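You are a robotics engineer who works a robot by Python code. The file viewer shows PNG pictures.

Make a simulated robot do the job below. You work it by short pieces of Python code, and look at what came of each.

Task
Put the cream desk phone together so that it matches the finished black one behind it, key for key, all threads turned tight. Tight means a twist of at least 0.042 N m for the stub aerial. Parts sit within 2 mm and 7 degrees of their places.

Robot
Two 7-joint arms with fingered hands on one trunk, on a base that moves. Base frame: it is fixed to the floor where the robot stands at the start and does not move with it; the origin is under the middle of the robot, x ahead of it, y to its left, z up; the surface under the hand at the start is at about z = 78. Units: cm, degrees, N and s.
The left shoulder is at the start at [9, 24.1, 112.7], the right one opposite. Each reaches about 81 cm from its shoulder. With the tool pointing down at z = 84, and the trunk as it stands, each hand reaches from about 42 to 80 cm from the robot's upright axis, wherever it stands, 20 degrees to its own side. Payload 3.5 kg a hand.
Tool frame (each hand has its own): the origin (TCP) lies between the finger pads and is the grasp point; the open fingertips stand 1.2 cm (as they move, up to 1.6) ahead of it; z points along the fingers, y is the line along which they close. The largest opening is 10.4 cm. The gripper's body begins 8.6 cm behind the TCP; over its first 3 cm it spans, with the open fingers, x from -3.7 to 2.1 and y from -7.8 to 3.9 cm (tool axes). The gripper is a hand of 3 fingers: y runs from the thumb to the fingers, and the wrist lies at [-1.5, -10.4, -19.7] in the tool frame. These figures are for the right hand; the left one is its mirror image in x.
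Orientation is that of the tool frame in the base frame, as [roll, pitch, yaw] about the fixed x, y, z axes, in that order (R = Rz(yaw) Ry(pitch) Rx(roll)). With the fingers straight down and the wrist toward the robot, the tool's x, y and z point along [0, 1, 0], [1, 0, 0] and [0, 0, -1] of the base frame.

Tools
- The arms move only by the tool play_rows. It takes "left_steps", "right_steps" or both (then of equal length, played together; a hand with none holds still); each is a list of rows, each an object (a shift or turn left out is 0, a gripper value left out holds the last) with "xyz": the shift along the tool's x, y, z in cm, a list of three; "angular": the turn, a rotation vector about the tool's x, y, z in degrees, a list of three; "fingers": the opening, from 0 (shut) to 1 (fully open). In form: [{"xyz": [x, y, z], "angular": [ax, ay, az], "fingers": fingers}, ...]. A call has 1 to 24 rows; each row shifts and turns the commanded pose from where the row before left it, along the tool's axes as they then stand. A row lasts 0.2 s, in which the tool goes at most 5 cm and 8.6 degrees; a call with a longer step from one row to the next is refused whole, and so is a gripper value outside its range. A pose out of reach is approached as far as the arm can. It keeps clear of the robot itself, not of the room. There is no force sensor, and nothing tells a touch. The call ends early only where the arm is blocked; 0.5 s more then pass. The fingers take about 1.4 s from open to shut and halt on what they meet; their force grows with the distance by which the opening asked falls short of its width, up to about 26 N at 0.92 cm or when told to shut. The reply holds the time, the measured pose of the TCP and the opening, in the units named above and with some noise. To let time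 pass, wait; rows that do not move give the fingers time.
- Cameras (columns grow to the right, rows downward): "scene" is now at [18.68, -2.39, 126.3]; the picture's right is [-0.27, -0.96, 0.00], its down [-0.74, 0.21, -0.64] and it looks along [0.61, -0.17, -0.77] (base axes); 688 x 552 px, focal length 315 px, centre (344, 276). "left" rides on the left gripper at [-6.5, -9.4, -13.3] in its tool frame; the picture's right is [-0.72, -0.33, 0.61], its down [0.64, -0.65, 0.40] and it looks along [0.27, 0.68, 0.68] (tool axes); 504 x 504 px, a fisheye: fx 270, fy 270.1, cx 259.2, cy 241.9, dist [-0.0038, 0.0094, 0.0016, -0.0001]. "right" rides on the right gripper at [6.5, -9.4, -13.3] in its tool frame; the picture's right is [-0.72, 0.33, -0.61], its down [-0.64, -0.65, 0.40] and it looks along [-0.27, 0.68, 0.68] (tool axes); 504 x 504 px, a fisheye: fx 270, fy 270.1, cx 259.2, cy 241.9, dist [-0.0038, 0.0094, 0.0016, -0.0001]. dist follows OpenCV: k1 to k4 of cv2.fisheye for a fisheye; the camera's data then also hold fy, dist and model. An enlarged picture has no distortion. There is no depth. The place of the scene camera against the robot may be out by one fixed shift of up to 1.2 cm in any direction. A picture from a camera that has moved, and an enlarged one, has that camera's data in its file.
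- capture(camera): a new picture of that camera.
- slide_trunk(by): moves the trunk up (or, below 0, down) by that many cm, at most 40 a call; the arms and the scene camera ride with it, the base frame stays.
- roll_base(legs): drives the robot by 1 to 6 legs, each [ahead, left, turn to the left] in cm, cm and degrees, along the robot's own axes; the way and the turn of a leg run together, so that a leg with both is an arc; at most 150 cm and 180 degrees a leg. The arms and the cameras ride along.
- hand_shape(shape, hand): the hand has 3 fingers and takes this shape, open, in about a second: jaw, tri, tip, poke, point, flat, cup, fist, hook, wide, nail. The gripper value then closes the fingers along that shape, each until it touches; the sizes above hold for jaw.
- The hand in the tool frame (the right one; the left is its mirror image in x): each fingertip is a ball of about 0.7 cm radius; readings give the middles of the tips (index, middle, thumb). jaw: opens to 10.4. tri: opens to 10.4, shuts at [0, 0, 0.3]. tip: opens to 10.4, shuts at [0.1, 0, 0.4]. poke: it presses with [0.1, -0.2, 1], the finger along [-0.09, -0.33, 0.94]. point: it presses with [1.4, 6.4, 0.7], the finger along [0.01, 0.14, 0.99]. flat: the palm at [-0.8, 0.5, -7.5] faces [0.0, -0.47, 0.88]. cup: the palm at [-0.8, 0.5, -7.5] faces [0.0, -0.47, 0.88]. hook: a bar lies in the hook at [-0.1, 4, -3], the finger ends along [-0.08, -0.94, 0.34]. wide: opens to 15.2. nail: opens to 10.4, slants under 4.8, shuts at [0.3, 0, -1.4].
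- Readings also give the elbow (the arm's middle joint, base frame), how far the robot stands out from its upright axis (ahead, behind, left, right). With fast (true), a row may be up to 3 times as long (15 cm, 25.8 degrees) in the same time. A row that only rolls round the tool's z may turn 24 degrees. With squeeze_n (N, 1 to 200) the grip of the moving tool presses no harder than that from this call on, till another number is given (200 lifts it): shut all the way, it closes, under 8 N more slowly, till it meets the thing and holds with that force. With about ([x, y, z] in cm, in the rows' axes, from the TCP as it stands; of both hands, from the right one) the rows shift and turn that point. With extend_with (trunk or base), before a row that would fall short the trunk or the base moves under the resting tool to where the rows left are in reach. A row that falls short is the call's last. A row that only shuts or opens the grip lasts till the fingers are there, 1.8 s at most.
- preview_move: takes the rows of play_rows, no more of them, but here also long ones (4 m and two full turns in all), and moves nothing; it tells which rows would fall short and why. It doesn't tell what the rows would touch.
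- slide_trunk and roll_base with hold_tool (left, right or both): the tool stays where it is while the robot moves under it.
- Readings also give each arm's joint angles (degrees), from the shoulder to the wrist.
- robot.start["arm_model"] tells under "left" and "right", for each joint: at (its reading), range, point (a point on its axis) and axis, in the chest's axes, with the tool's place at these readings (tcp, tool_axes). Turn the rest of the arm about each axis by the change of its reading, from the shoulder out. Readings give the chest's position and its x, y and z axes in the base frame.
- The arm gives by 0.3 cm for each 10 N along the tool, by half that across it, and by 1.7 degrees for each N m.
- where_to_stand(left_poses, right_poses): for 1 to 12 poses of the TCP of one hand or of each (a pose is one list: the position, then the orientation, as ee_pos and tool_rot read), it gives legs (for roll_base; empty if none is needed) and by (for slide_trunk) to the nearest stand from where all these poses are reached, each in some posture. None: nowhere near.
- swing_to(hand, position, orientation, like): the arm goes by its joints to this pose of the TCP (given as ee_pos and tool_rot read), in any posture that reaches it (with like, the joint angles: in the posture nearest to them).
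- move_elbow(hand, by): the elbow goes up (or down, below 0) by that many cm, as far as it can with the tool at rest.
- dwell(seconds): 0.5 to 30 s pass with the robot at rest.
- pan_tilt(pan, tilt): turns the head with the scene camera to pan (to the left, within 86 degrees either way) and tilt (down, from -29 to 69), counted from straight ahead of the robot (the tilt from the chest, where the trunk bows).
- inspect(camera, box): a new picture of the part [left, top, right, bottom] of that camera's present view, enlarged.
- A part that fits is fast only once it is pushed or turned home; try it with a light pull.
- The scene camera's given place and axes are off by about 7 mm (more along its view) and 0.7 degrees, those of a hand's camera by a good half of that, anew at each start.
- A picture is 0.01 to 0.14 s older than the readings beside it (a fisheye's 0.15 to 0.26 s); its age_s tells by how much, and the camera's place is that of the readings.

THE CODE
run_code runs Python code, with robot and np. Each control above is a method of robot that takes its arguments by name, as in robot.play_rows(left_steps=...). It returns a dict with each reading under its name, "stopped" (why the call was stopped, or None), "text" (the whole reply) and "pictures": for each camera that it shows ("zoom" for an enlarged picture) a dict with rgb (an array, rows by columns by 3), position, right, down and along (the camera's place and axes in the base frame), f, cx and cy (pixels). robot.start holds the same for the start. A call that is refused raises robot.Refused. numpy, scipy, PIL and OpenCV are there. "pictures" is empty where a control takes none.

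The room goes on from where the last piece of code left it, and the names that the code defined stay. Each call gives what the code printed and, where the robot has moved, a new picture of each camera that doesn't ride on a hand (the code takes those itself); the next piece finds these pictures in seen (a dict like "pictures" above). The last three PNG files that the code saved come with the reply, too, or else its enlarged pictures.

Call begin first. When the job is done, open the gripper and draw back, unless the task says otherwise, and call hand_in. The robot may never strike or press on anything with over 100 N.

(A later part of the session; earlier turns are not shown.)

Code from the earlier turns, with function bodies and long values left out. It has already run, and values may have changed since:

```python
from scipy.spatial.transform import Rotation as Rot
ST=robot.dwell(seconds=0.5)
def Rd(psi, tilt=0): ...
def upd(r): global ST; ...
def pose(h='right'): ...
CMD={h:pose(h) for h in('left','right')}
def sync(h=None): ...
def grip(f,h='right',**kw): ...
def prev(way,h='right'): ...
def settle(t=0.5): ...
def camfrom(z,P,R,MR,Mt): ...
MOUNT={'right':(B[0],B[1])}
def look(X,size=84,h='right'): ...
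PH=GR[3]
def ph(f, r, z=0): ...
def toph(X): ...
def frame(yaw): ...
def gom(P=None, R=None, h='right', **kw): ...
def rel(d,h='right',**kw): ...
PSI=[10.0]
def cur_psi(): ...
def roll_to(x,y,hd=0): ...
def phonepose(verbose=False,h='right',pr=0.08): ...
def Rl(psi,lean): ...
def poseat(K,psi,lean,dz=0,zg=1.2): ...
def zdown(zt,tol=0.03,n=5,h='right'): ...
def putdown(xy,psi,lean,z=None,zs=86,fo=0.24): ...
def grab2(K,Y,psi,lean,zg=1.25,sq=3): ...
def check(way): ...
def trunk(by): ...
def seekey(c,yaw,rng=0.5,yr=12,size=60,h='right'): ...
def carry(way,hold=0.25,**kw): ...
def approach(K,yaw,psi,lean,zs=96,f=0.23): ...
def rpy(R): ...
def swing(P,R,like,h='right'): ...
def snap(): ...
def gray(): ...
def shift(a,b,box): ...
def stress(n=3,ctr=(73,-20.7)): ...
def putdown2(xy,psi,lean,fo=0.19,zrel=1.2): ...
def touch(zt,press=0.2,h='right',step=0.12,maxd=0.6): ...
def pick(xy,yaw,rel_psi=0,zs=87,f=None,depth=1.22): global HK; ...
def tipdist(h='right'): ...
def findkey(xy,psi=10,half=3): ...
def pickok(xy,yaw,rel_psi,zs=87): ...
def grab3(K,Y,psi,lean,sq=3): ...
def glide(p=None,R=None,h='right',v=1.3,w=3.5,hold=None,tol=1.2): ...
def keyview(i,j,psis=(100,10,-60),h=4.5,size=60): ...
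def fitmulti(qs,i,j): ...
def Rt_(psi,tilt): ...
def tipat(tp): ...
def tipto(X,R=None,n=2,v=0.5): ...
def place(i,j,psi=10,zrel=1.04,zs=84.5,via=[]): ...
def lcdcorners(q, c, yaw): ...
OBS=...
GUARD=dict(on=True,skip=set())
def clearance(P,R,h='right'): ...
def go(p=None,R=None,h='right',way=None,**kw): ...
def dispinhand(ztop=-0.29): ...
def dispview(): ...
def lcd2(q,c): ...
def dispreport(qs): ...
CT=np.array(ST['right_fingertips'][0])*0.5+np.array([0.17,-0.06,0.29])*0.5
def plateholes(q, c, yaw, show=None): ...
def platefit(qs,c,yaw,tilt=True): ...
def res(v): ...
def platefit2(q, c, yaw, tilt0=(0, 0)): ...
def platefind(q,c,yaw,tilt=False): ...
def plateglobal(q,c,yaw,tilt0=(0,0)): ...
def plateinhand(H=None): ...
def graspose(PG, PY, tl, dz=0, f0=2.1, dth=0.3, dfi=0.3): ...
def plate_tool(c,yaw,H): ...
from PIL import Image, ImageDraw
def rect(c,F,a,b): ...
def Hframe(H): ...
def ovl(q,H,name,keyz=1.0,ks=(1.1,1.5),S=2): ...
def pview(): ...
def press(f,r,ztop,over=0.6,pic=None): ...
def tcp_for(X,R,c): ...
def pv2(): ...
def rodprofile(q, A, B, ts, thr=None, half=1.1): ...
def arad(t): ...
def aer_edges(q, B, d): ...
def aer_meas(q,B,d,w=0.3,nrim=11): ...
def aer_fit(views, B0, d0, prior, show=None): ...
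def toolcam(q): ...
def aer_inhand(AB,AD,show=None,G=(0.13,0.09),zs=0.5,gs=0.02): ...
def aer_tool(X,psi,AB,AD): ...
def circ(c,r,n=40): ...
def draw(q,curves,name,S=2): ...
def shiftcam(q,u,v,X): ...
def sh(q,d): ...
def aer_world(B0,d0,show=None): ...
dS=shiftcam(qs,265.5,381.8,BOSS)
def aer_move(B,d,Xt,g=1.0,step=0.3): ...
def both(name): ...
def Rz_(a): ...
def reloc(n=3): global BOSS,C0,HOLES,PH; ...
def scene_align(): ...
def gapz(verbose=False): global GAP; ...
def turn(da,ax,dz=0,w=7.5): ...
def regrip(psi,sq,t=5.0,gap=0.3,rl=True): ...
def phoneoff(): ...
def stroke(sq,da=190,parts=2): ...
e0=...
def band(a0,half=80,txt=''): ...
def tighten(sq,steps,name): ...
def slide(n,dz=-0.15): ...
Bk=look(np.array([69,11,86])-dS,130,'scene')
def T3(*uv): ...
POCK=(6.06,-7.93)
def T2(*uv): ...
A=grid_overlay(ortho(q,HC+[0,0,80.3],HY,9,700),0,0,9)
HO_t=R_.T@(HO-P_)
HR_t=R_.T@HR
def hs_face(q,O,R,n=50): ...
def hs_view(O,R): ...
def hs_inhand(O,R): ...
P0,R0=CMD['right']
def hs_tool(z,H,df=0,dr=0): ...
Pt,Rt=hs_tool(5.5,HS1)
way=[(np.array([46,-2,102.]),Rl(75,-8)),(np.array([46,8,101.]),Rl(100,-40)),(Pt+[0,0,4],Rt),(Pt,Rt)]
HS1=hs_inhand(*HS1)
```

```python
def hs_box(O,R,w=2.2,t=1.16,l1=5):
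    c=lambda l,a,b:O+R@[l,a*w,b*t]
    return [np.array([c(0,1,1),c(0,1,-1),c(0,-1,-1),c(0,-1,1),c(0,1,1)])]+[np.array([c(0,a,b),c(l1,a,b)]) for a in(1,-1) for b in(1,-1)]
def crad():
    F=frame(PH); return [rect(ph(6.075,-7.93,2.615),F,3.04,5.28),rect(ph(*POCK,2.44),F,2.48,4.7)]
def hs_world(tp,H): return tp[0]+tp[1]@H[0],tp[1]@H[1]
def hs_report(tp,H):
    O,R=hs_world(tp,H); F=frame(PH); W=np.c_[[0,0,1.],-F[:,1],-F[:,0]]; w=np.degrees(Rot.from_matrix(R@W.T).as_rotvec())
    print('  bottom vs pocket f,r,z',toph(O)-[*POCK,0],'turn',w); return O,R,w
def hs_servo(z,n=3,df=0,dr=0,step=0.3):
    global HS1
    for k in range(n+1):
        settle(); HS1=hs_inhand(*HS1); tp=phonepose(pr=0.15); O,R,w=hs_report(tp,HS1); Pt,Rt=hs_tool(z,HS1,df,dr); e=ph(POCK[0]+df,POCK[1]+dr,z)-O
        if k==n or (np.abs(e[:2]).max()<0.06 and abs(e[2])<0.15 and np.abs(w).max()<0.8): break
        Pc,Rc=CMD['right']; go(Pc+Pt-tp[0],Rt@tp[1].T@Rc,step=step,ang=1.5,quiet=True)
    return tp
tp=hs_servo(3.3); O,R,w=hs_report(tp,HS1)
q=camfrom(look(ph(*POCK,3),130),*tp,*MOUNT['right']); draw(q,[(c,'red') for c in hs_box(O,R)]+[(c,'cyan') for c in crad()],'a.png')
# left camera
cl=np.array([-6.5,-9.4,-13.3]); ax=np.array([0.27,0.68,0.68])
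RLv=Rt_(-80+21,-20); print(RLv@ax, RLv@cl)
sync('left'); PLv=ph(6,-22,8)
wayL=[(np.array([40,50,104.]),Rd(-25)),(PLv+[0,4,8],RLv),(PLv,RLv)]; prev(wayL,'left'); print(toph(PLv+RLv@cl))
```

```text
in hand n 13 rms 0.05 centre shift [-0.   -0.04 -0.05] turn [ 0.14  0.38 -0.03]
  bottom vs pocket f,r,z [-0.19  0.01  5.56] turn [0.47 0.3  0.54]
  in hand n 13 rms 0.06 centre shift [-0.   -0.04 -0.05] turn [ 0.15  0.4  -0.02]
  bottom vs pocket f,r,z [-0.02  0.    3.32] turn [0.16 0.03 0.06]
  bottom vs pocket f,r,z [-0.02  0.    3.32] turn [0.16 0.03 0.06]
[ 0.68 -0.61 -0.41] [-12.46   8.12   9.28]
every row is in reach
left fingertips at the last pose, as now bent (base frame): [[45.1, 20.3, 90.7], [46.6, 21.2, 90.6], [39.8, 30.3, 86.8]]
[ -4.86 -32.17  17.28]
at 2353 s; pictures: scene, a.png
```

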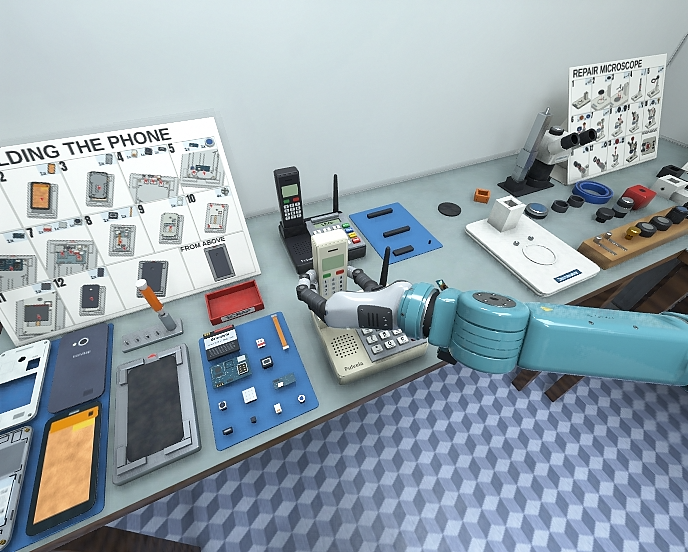

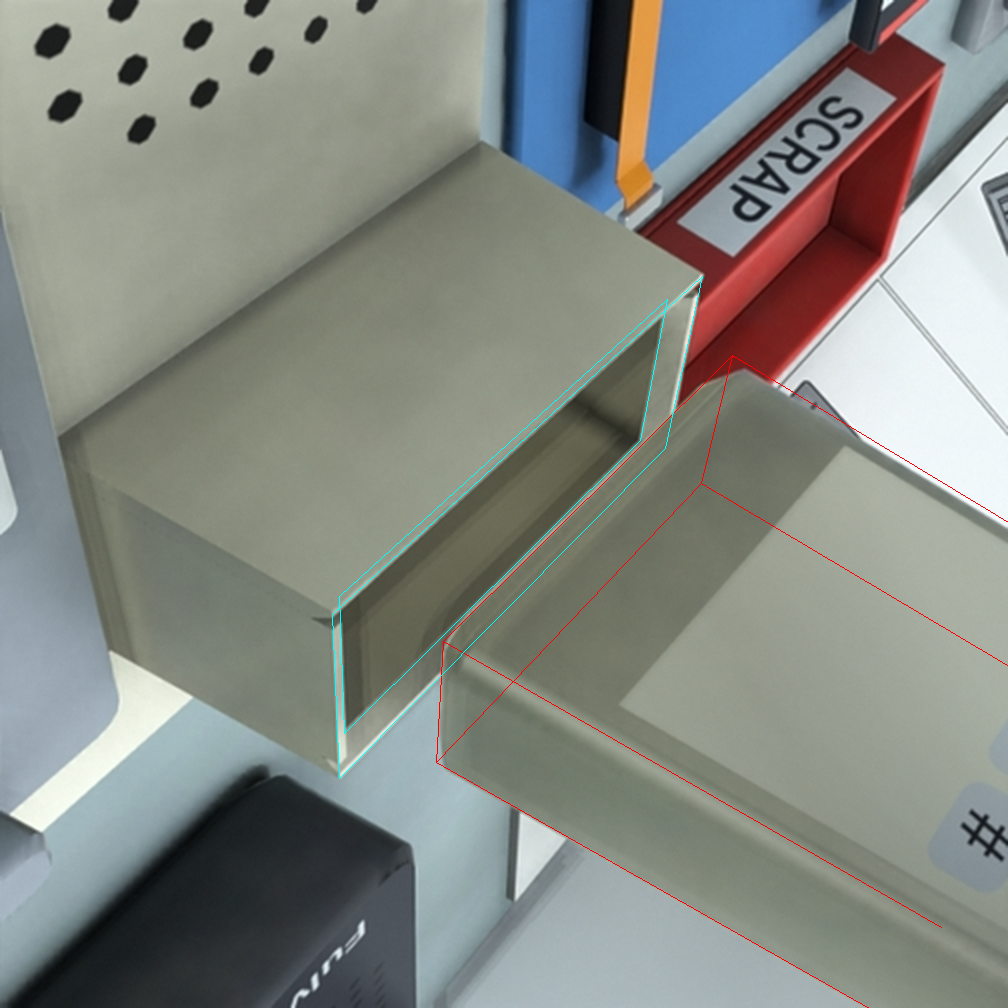

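```python
z=3.32
for k in range(7):
    rel([0,0,-0.25],step=0.1); settle(); HS1=hs_inhand(*HS1); tp=phonepose(pr=0.2); O,R,w=hs_report(tp,HS1); z1=toph(O)[2]
    print('     lag %.2f'%(tp[0][2]-CMD['right'][0][2]),'phone off',(pose()[0]-tp[0]))
    if z-z1<0.08: print('caught?'); break
    z=z1
q=camfrom(look(ph(*POCK,3),130),*tp,*MOUNT['right']); draw(q,[(c,'red') for c in hs_box(O,R)]+[(c,'cyan') for c in crad()],'a.png')
```

```text
in hand n 13 rms 0.05 centre shift [-0.01 -0.02 -0.06] turn [-0.07 -0.24  0.18]
  bottom vs pocket f,r,z [ 0.13 -0.08  3.05] turn [ 0.04 -0.61 -0.16]
     lag 0.07 phone off [ 0.31 -0.04 -0.06]
  in hand n 13 rms 0.05 centre shift [-0.01 -0.02 -0.07] turn [-0.05 -0.26  0.17]
  bottom vs pocket f,r,z [ 0.16 -0.08  2.79] turn [ 0.07 -0.64 -0.14]
     lag 0.06 phone off [ 0.12 -0.09 -0.06]
  in hand n 13 rms 0.05 centre shift [-0.02 -0.02 -0.07] turn [-0.06 -0.24  0.18]
  bottom vs pocket f,r,z [0.13 0.01 2.6 ] turn [ 0.07 -0.65 -0.17]
     lag 0.12 phone off [ 0.22 -0.07 -0.05]
  in hand n 13 rms 0.05 centre shift [-0.01 -0.02 -0.07] turn [-0.07 -0.25  0.17]
  bottom vs pocket f,r,z [ 0.19 -0.01  2.31] turn [ 0.04 -0.65 -0.18]
     lag 0.08 phone off [ 0.18  0.01 -0.14]
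  in hand n 13 rms 0.04 centre shift [-0.06 -0.01 -0.03] turn [-0.49  0.37  0.13]
  bottom vs pocket f,r,z [ 0.12 -0.1   2.  ] turn [-0.02 -0.02 -0.58]
     lag 0.06 phone off [ 0.14 -0.08 -0.08]
  in hand n 13 rms 0.05 centre shift [-0.05 -0.02 -0.03] turn [-0.51 -0.1   0.17]
  bottom vs pocket f,r,z [ 0.1  -0.1   1.75] turn [-0.02 -0.52 -0.64]
     lag 0.05 phone off [ 0.07 -0.04 -0.03]
  in hand n 13 rms 0.06 centre shift [-0.03 -0.02 -0.03] turn [-0.48 -0.4  -0.06]
  bottom vs pocket f,r,z [ 0.1  -0.11  1.57] turn [ 0.28 -0.75 -0.55]
     lag 0.11 phone off [ 0.08 -0.04  0.02]
at 2370 s; pictures: scene, a.png
```

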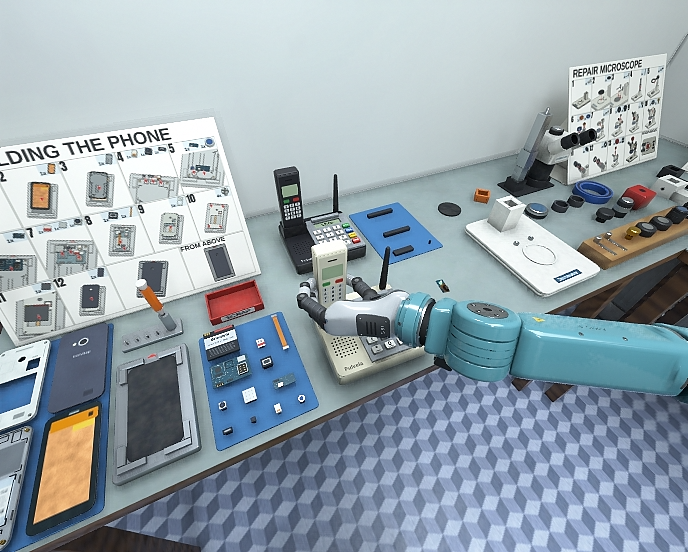

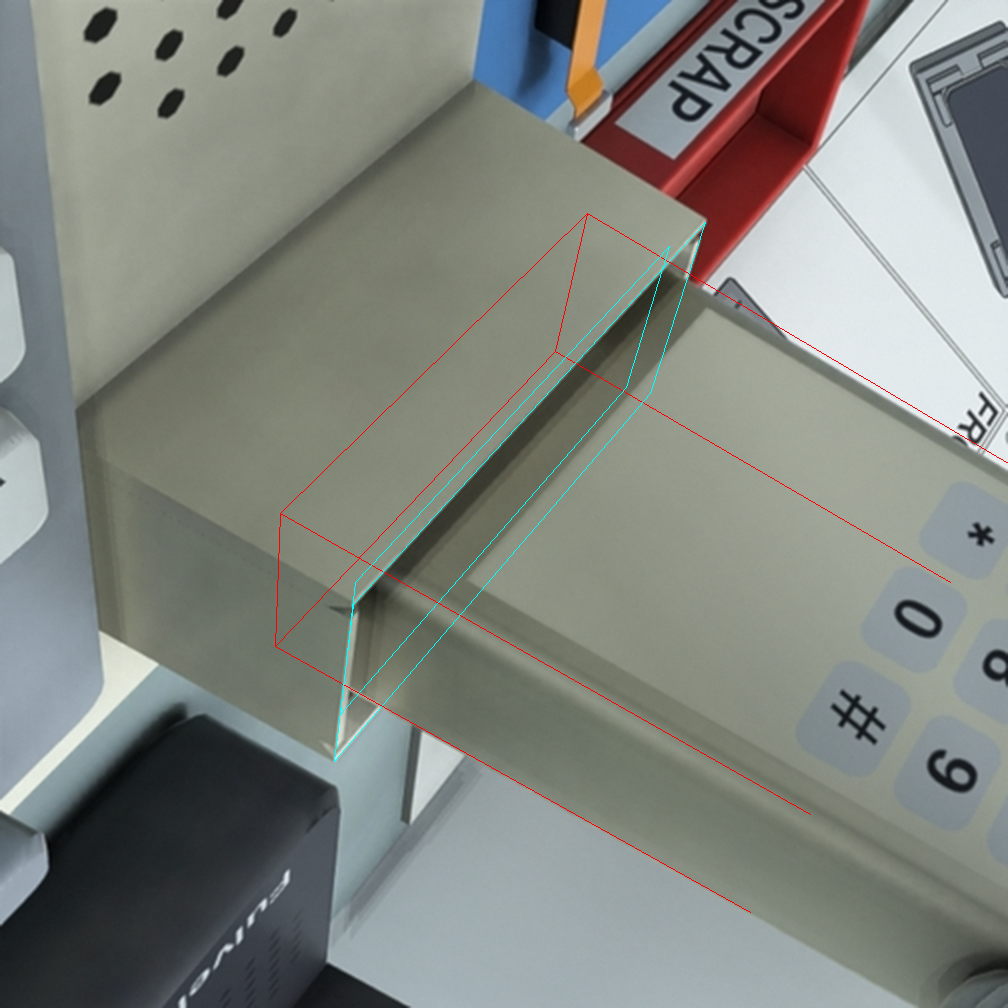

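```python
rel(frame(PH)@[-0.07,0.06,0])
for k in range(10):
    rel([0,0,-0.3 if z>0.6 else -0.15],step=0.1); settle(); HS1=hs_inhand(*HS1); tp=phonepose(pr=0.2); O,R,w=hs_report(tp,HS1); z1=toph(O)[2]
    lag=tp[0][2]-CMD['right'][0][2]; print('     lag %.2f'%lag,'phone off',(pose()[0]-tp[0]))
    z=z1
    if lag>0.33 or (HR_t.T@(HS1[0]-HO_t))[0]>0.25: print('stands'); break
q=camfrom(look(ph(*POCK,3),130),*tp,*MOUNT['right']); draw(q,[(c,'red') for c in hs_box(O,R)]+[(c,'cyan') for c in crad()],'a.png')
```

```text
in hand n 13 rms 0.05 centre shift [-0.02 -0.01 -0.04] turn [-0.41 -0.55  0.01]
  bottom vs pocket f,r,z [ 0.11 -0.05  1.26] turn [ 0.3  -0.9  -0.48]
     lag 0.08 phone off [ 0.12  0.09 -0.02]
  in hand n 13 rms 0.05 centre shift [-0.02 -0.01 -0.04] turn [-0.43 -0.55 -0.48]
  bottom vs pocket f,r,z [0.09 0.   0.97] turn [ 0.34 -1.23 -0.44]
     lag 0.09 phone off [ 0.27 -0.02 -0.05]
  in hand n 13 rms 0.04 centre shift [-0.01 -0.   -0.05] turn [-0.36 -0.75 -0.26]
  bottom vs pocket f,r,z [ 0.13 -0.05  0.64] turn [ 0.12 -1.44 -0.37]
     lag 0.05 phone off [ 0.14 -0.04 -0.04]
  in hand n 13 rms 0.05 centre shift [ 0.01  0.   -0.04] turn [-0.29 -0.8  -0.21]
  bottom vs pocket f,r,z [ 0.13 -0.04  0.38] turn [ 0.12 -1.5  -0.33]
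     lag 0.07 phone off [ 0.03  0.03 -0.1 ]
  in hand n 13 rms 0.05 centre shift [ 0.01 -0.   -0.04] turn [-0.31 -0.75 -0.17]
  bottom vs pocket f,r,z [ 0.13 -0.04  0.25] turn [ 0.05 -1.43 -0.34]
     lag 0.09 phone off [ 0.04  0.01 -0.06]
  in hand n 13 rms 0.05 centre shift [ 0.01  0.   -0.04] turn [-0.27 -0.91 -0.34]
  bottom vs pocket f,r,z [ 0.13 -0.03  0.1 ] turn [ 0.24 -1.54 -0.29]
     lag 0.09 phone off [ 0.2   0.01 -0.11]
  in hand n 13 rms 0.06 centre shift [ 0.07  0.01 -0.06] turn [-0.28 -0.87 -0.45]
  bottom vs pocket f,r,z [ 0.13 -0.03  0.08] turn [ 0.29 -1.56 -0.26]
     lag 0.16 phone off [ 0.09 -0.07  0.  ]
  in hand n 13 rms 0.05 centre shift [ 0.11 -0.   -0.05] turn [-0.29 -0.61 -0.35]
  bottom vs pocket f,r,z [ 0.13 -0.04  0.09] turn [ 0.26 -1.54 -0.34]
     lag 0.29 phone off [ 0.11 -0.07 -0.  ]
  in hand n 13 rms 0.05 centre shift [ 0.14  0.   -0.06] turn [-0.31  0.04 -0.25]
  bottom vs pocket f,r,z [ 0.13 -0.03  0.08] turn [ 0.14 -0.94 -0.32]
     lag 0.39 phone off [ 0.04 -0.09 -0.15]
stands
at 2390 s; pictures: scene, a.png
```

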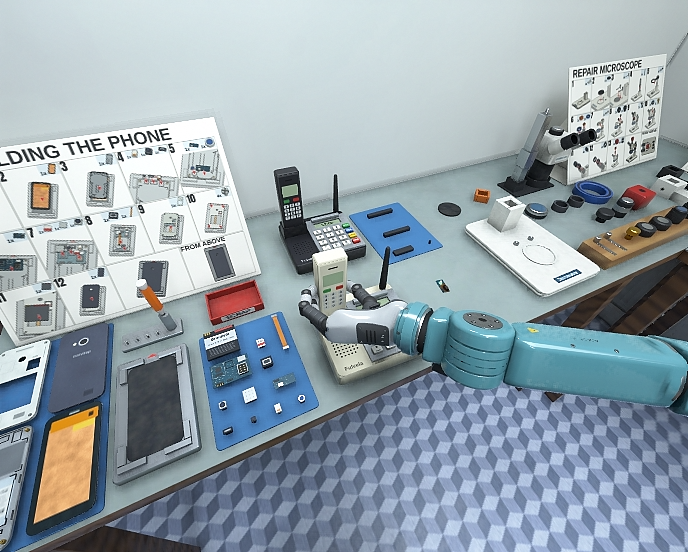

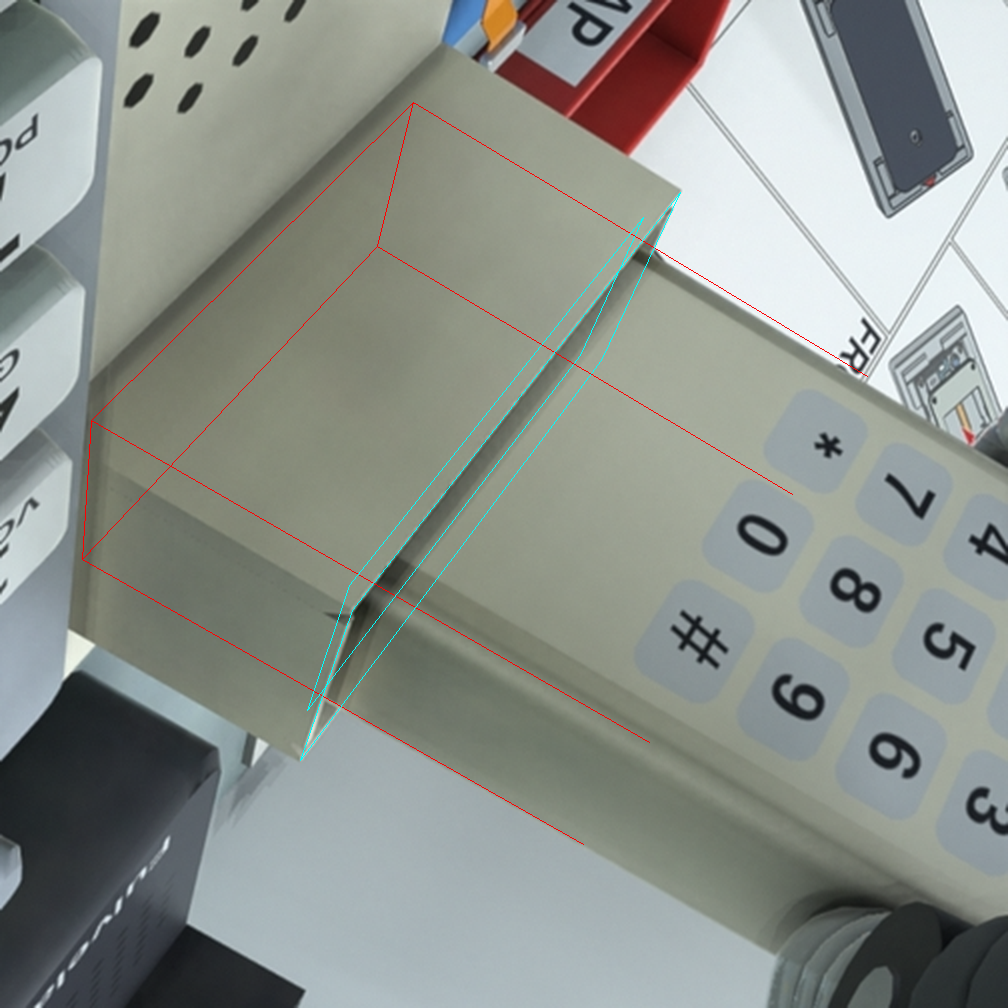

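```python
rel([0,0,0.33],step=0.1); settle()
grip(0.62); settle(1.0)
HS2=hs_inhand(*HS1); tp=phonepose(pr=0.2); O,R,w=hs_report(tp,HS2); print('centre',toph(O+R@[7.5,0,0])-[*POCK,0])
q=camfrom(look(ph(*POCK,4),170),*tp,*MOUNT['right']); draw(q,[(c,'red') for c in hs_box(O,R)]+[(c,'cyan') for c in crad()],'a.png')
```

```text
gap 6.47 [[0.67, 3.96, 0.4], [-1.15, 3.91, 0.42], [-0.02, -4.0, 0.25]]
  in hand n 13 rms 0.05 centre shift [ 0.13  0.11 -0.2 ] turn [ 0.16  0.63 -0.43]
  bottom vs pocket f,r,z [ 0.1  -0.02  0.07] turn [-0.08 -0.08  0.07]
centre [ 0.09 -0.03  7.57]
at 2397 s; pictures: scene, a.png
```

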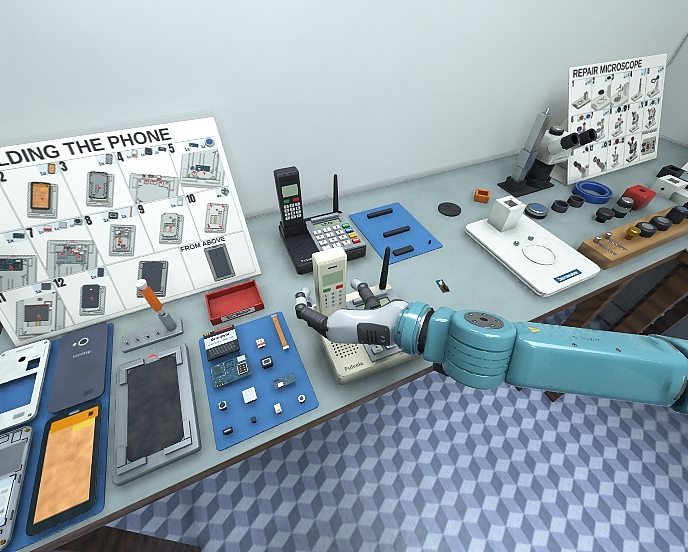

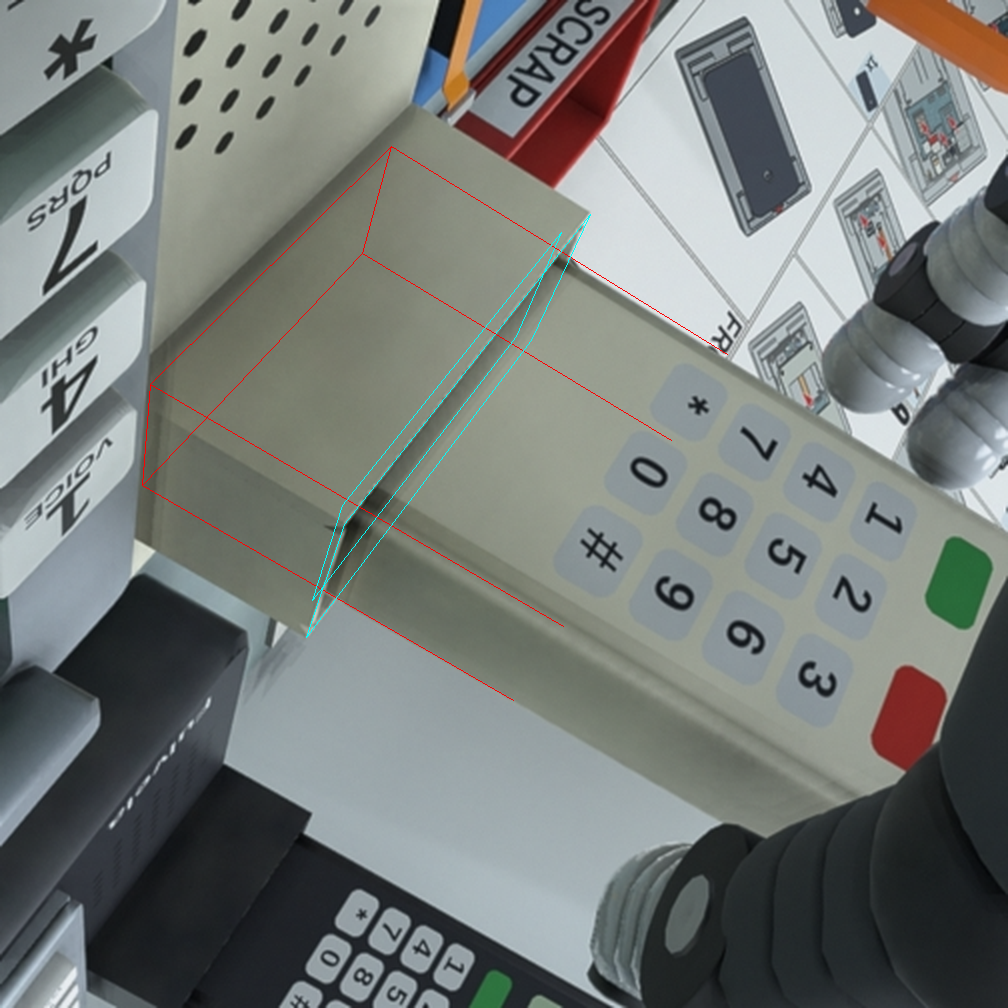

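```python
P0,R0=CMD['right']
way=[(P0-R0[:,2]*6+[0,0,1.5],R0),(ph(-2,-7,20),R0),(np.array([40,-8,104.]),Rl(70,-40)),(np.array([42,-22,104.]),Rl(20,0))]
check(way); go(way=way[:1],step=1,quiet=True); go(way=way[1:],step=3,quiet=True); PSI[0]=20; settle()
OBS['handset2']=(tuple(ph(*POCK)[:2]),94,2.8)
A=look(ph(3,-3,5)-dS,175,'scene'); Bk=look(np.array([69,11,86])-dS,125,'scene')
Image.fromarray(np.hstack([A['rgb'],Bk['rgb']])).save('a.png')
A=look(ph(1.5,0,1)-dS,100,'scene'); Bk=look(np.array([68.3,7.5,82])-dS,70,'scene')
Image.fromarray(np.hstack([A['rgb'],Bk['rgb']])).save('b.png')
```

```text
Traceback (most recent call last):
  File "code195", line 3, in <module>
    check(way); go(way=way[:1],step=1,quiet=True); go(way=way[1:],step=3,quiet=True); PSI[0]=20; settle()
    ~~~~~^^^^^
  File "code61", line 3, in check
    if 'every row' not in t: raise RuntimeError(t)
                             ^^^^^^^^^^^^^^^^^^^^^
RuntimeError: right hand would fall short: row 2, 3, 4 (row 2: joint 4 at its end (1 is at the shoulder); short by 8.4 cm and 0.0 degrees; another posture of the arm reaches the last pose; with extend_with the robot looks for a place from which the rows are in reach)
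right fingertips at the last pose, as now bent (base frame): [[45.6, -20.2, 103.6], [46.1, -21.9, 103.6], [38.3, -23.5, 103.7]]
at 2399 s; pictures: scene
```

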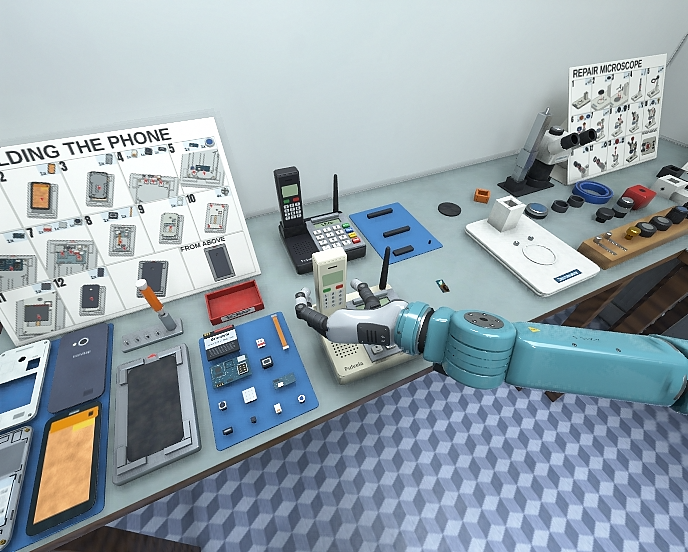

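```python
P0,R0=CMD['right']; P1=P0-R0[:,2]*4+[0,0,0.5]
way=[(P1,R0),(ph(2.5,-7.9,14),Rl(100,-60)),(ph(3.5,-7.9,21),Rl(100,-35)),(np.array([50,-6,103.]),Rl(70,-10)),(np.array([50,-24,103.]),Rl(20,0))]
check(way); go(way=way[:1],step=1,quiet=True); go(way=way[1:3],step=1.5,ang=5,quiet=True); go(way=way[3:],step=3,quiet=True); PSI[0]=20; settle()
OBS['handset2']=(tuple(ph(*POCK)[:2]),94,2.8)
A=look(ph(3,-3,5)-dS,175,'scene'); Bk=look(np.array([69,11,86])-dS,125,'scene')
Image.fromarray(np.hstack([A['rgb'],Bk['rgb']])).save('a.png')
A=look(ph(1.5,0,1)-dS,100,'scene'); Bk=look(np.array([68.3,7.5,82])-dS,70,'scene')
Image.fromarray(np.hstack([A['rgb'],Bk['rgb']])).save('b.png')
```

```text
at 2411 s; pictures: scene, a.png, b.png
```

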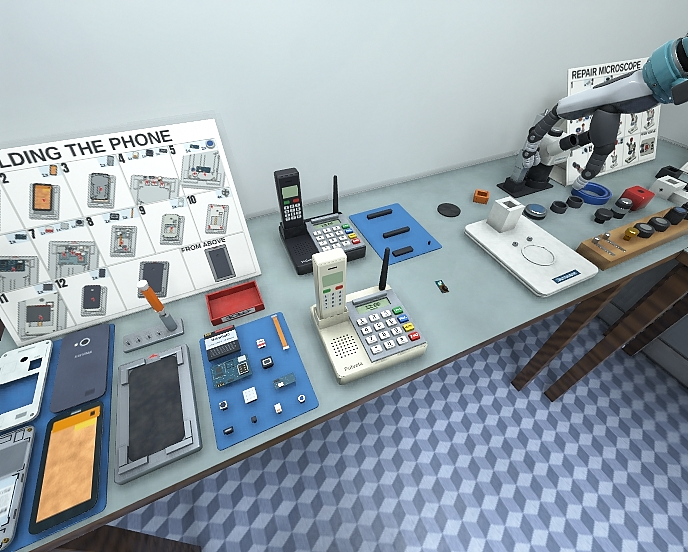

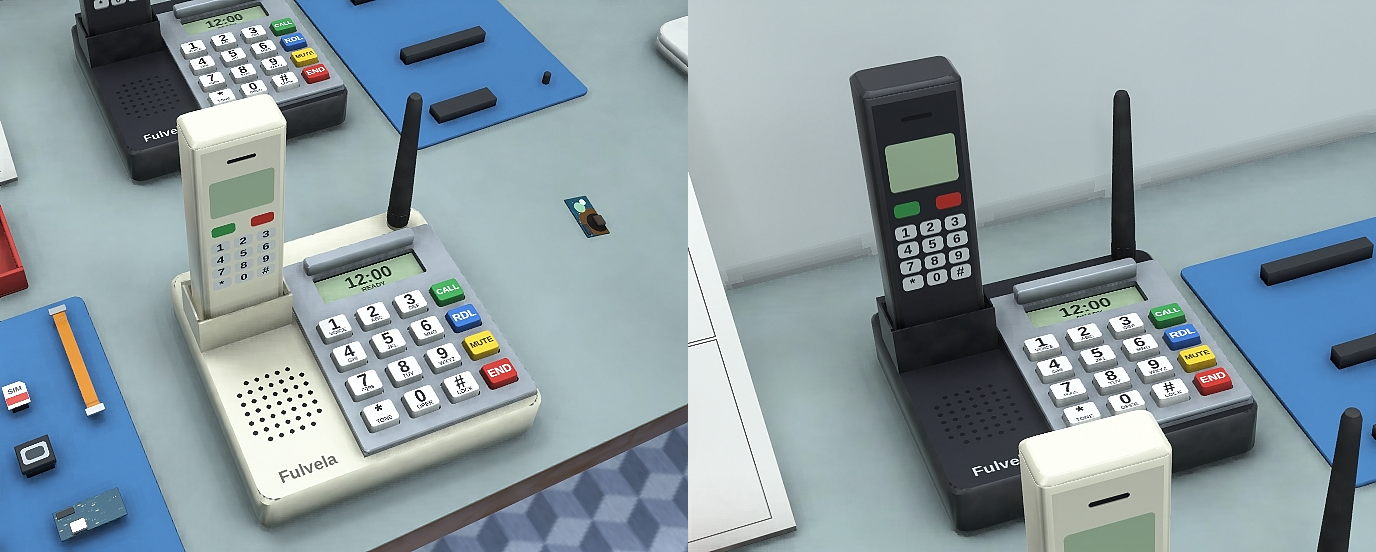

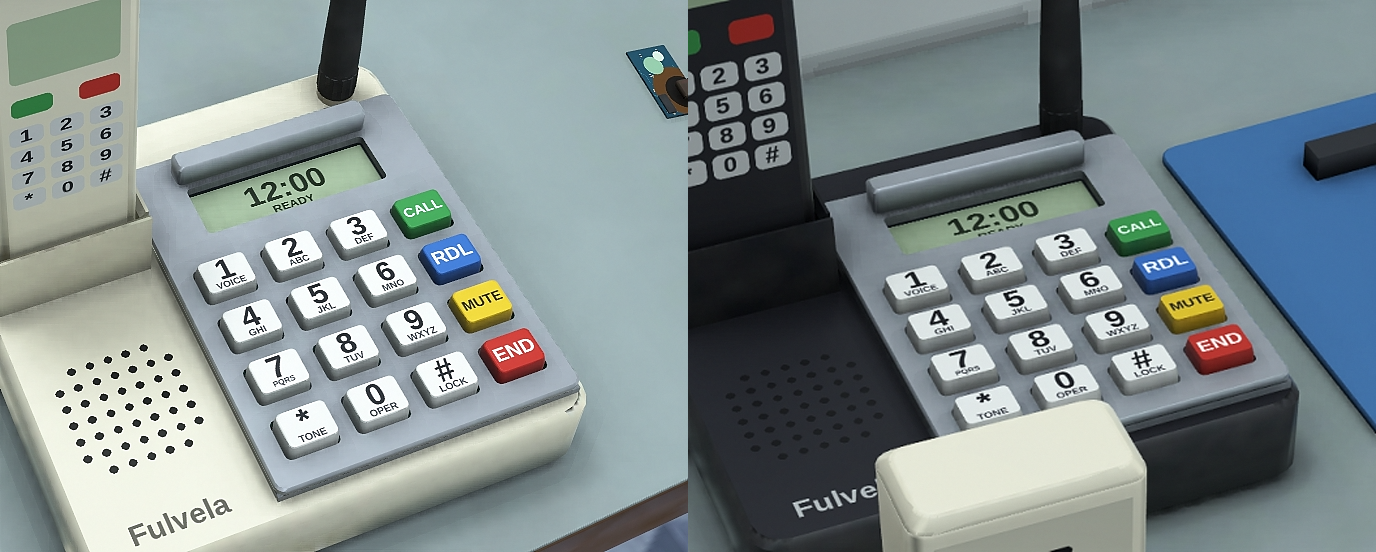

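```python
grip(1.0,squeeze_n=200); settle(1.5); upd(robot.hand_shape(shape='poke',hand='right')); settle(1.5); print(ST['right_fingertips'])
assert ST['right_fingertips'][2][2]<-3.5 and abs(ST['right_fingertips'][2][1])<1.5
GUARD['skip']=['handset2']
RP=Rt_(100,-20); ztop=0.07+14.9; Pp=ph(POCK[0]+0.08,POCK[1],ztop+0.72)-RP@CT
way=[(np.array([50,-6,103.]),Rd(70)),(Pp+[0,0,5],RP),(Pp+[0,0,1.5],RP)]; check(way+[(Pp-[0,0,1],RP)])
go(way=way[:2],step=3,quiet=True); go(way=way[2:],step=0.8,quiet=True); PSI[0]=100; settle(); gom(Pp+[0,0,0.6],RP,step=0.3); settle()
print(pose()[0]-Pp)
A=look(ph(*POCK,3.5)-dS,56,'scene')['rgb']; T=look(ph(*POCK,14.5)-dS,70,'scene')['rgb']
Image.fromarray(np.hstack([T,look(ph(*POCK,15),110)['rgb'][np.minimum(np.arange(552),503)]])).save('a.png')
```

```text
gap 9.72 [[0.64, 5.87, 0.35], [-1.15, 5.92, 0.47], [0.01, -5.96, 0.14]]
[[0.16, 0.11, 0.36], [-0.94, -0.4, -4.75], [0.64, -0.3, -4.16]]
[ 0.03 -0.16  0.67]
at 2431 s; pictures: scene, a.png
```

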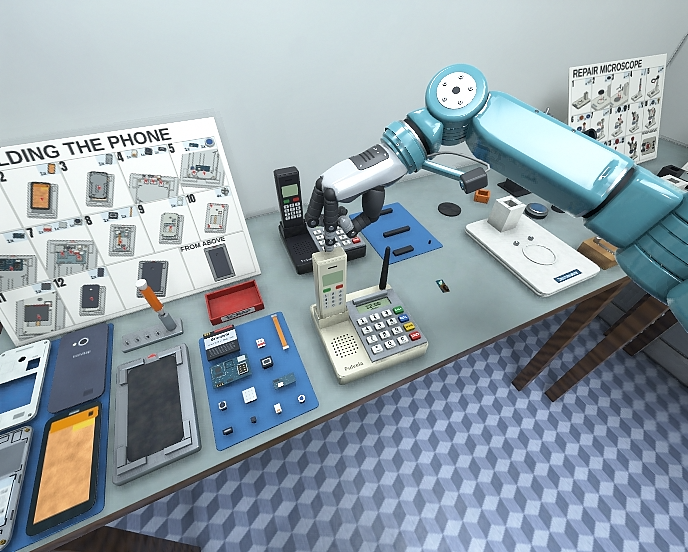

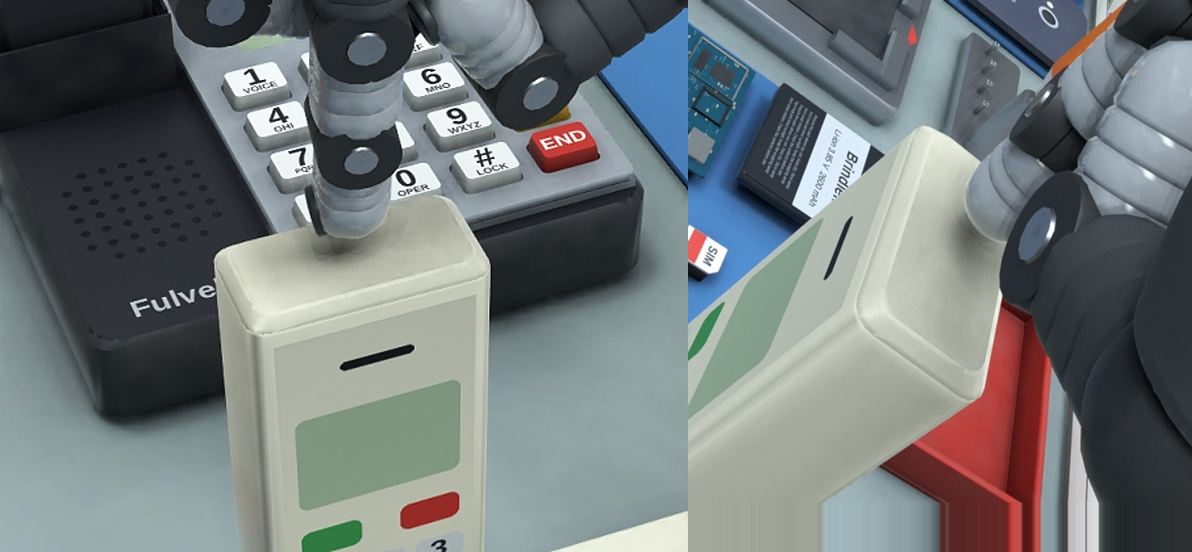

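```python
for k in range(9):
    rel([0,0,-0.15],step=0.08); settle(); a=pose()[0][2]-Pp[2]; c=CMD['right'][0][2]-Pp[2]; print('%.2f>%.2f'%(c,a),end=' ')
    if k==1: e0=a-c
    if k>1 and a-c-e0>0.45: break
print(ST['right_fingertips'][0])
rel([0,0,1.3],step=0.2); settle(1.0)
B_=look(ph(*POCK,3.5)-dS,56,'scene')['rgb']; T2_=look(ph(*POCK,14.5)-dS,70,'scene')['rgb']
Image.fromarray(np.vstack([np.hstack([T,T2_]),np.hstack([A,B_])])).save('a.png')
rel([0,0,5],step=1.2)
```

```text
0.42>0.51 0.27>0.25 0.12>0.03 -0.03>0.00 -0.18>-0.12 -0.33>-0.11 -0.48>-0.13 -0.63>-0.12 [0.16, 0.11, 0.36]
at 2450 s; pictures: scene, a.png
```

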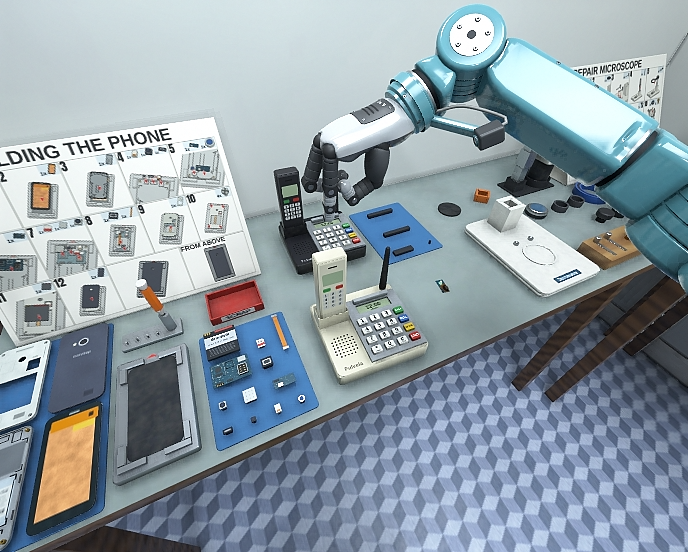

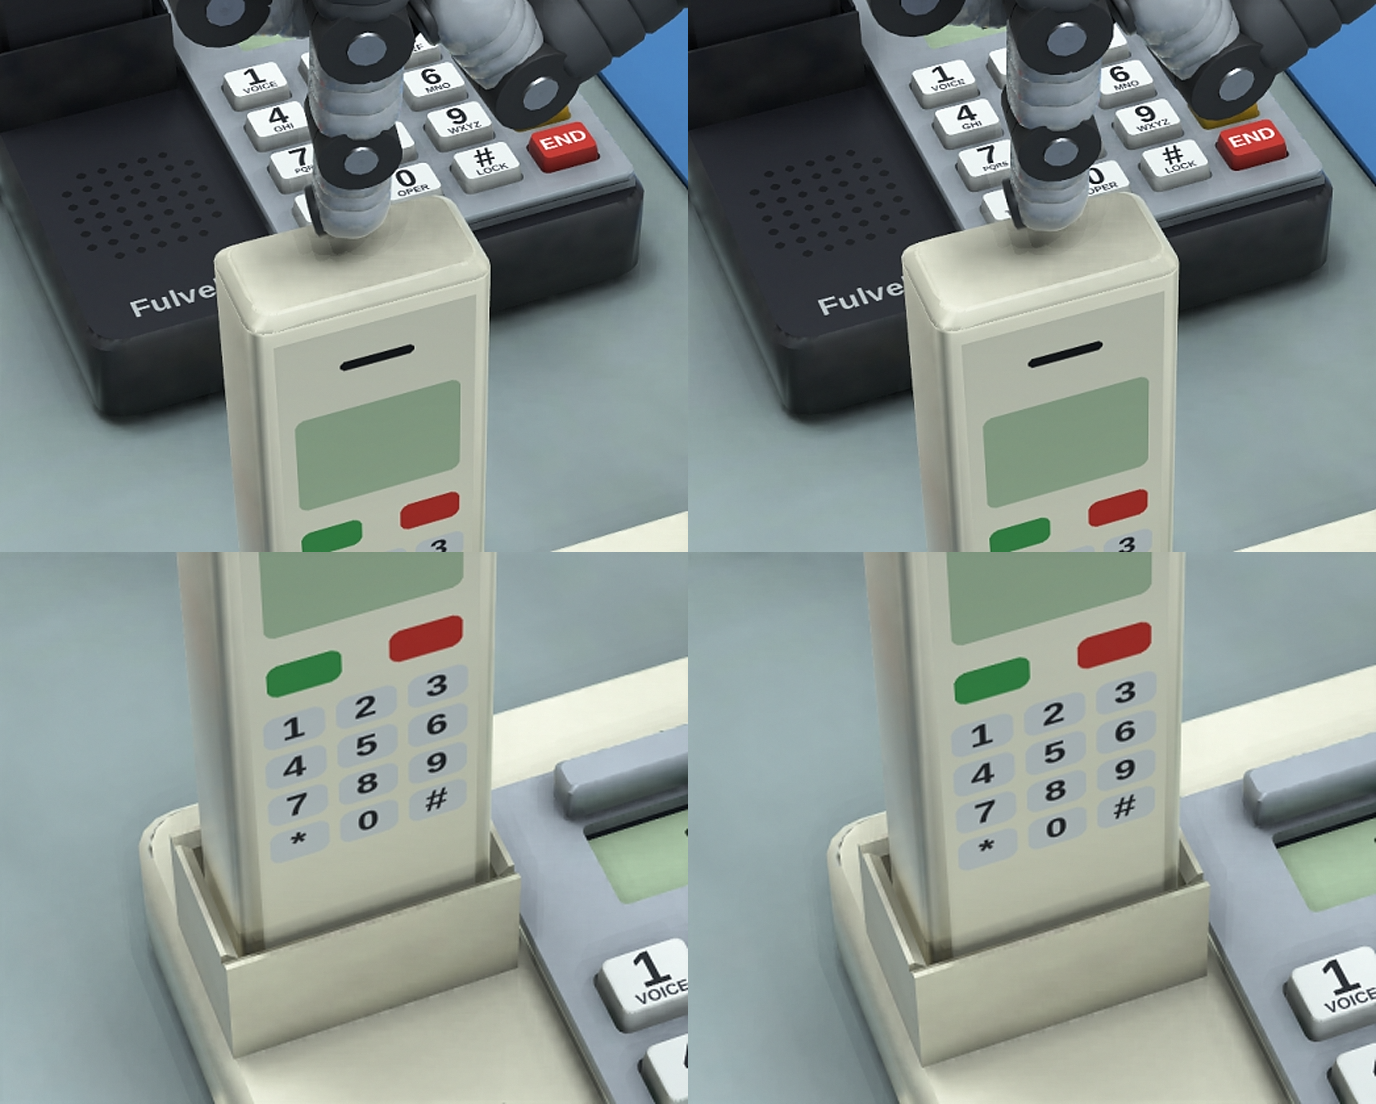

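```python
GUARD['skip']=[]
way=[(np.array([50,-6,104.]),Rd(70)),(np.array([46,-26,105.]),Rd(15))]; check(way); go(way=way,step=3,quiet=True); PSI[0]=15
upd(robot.hand_shape(shape='jaw',hand='right')); grip(1.0); settle(2.0)
print(pose()[0], pose('left')[0], ST['left_finger_gap'])
Image.fromarray(look(ph(3,-3,5)-dS,165,'scene')['rgb']).save('a.png')
Image.fromarray(robot.start['pictures']['scene']['rgb']).save('b.png')
```

```text
gap 10.31 [[0.54, 5.75, 0.36], [-1.13, 5.88, 0.39], [-0.01, -5.93, 0.14]]
[ 45.86 -26.22 105.01] [ 31.75  57.03 105.84] 9.68
at 2459 s; pictures: scene, a.png, b.png
```

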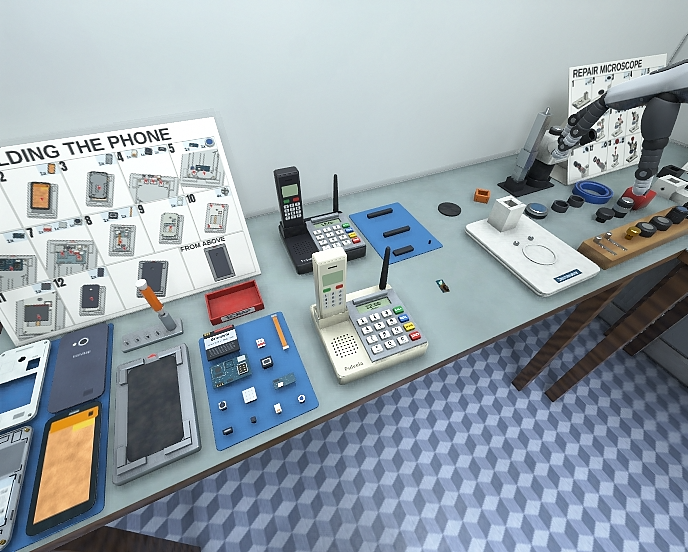

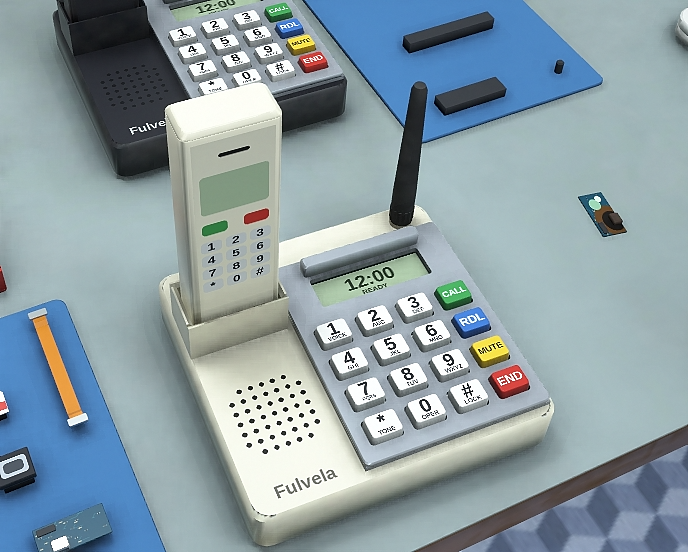

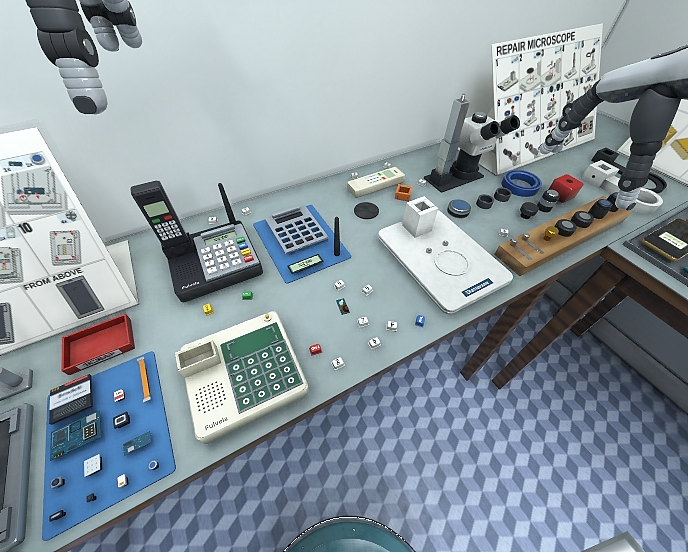

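Request:
hand_in()

```text
Handed in.
```

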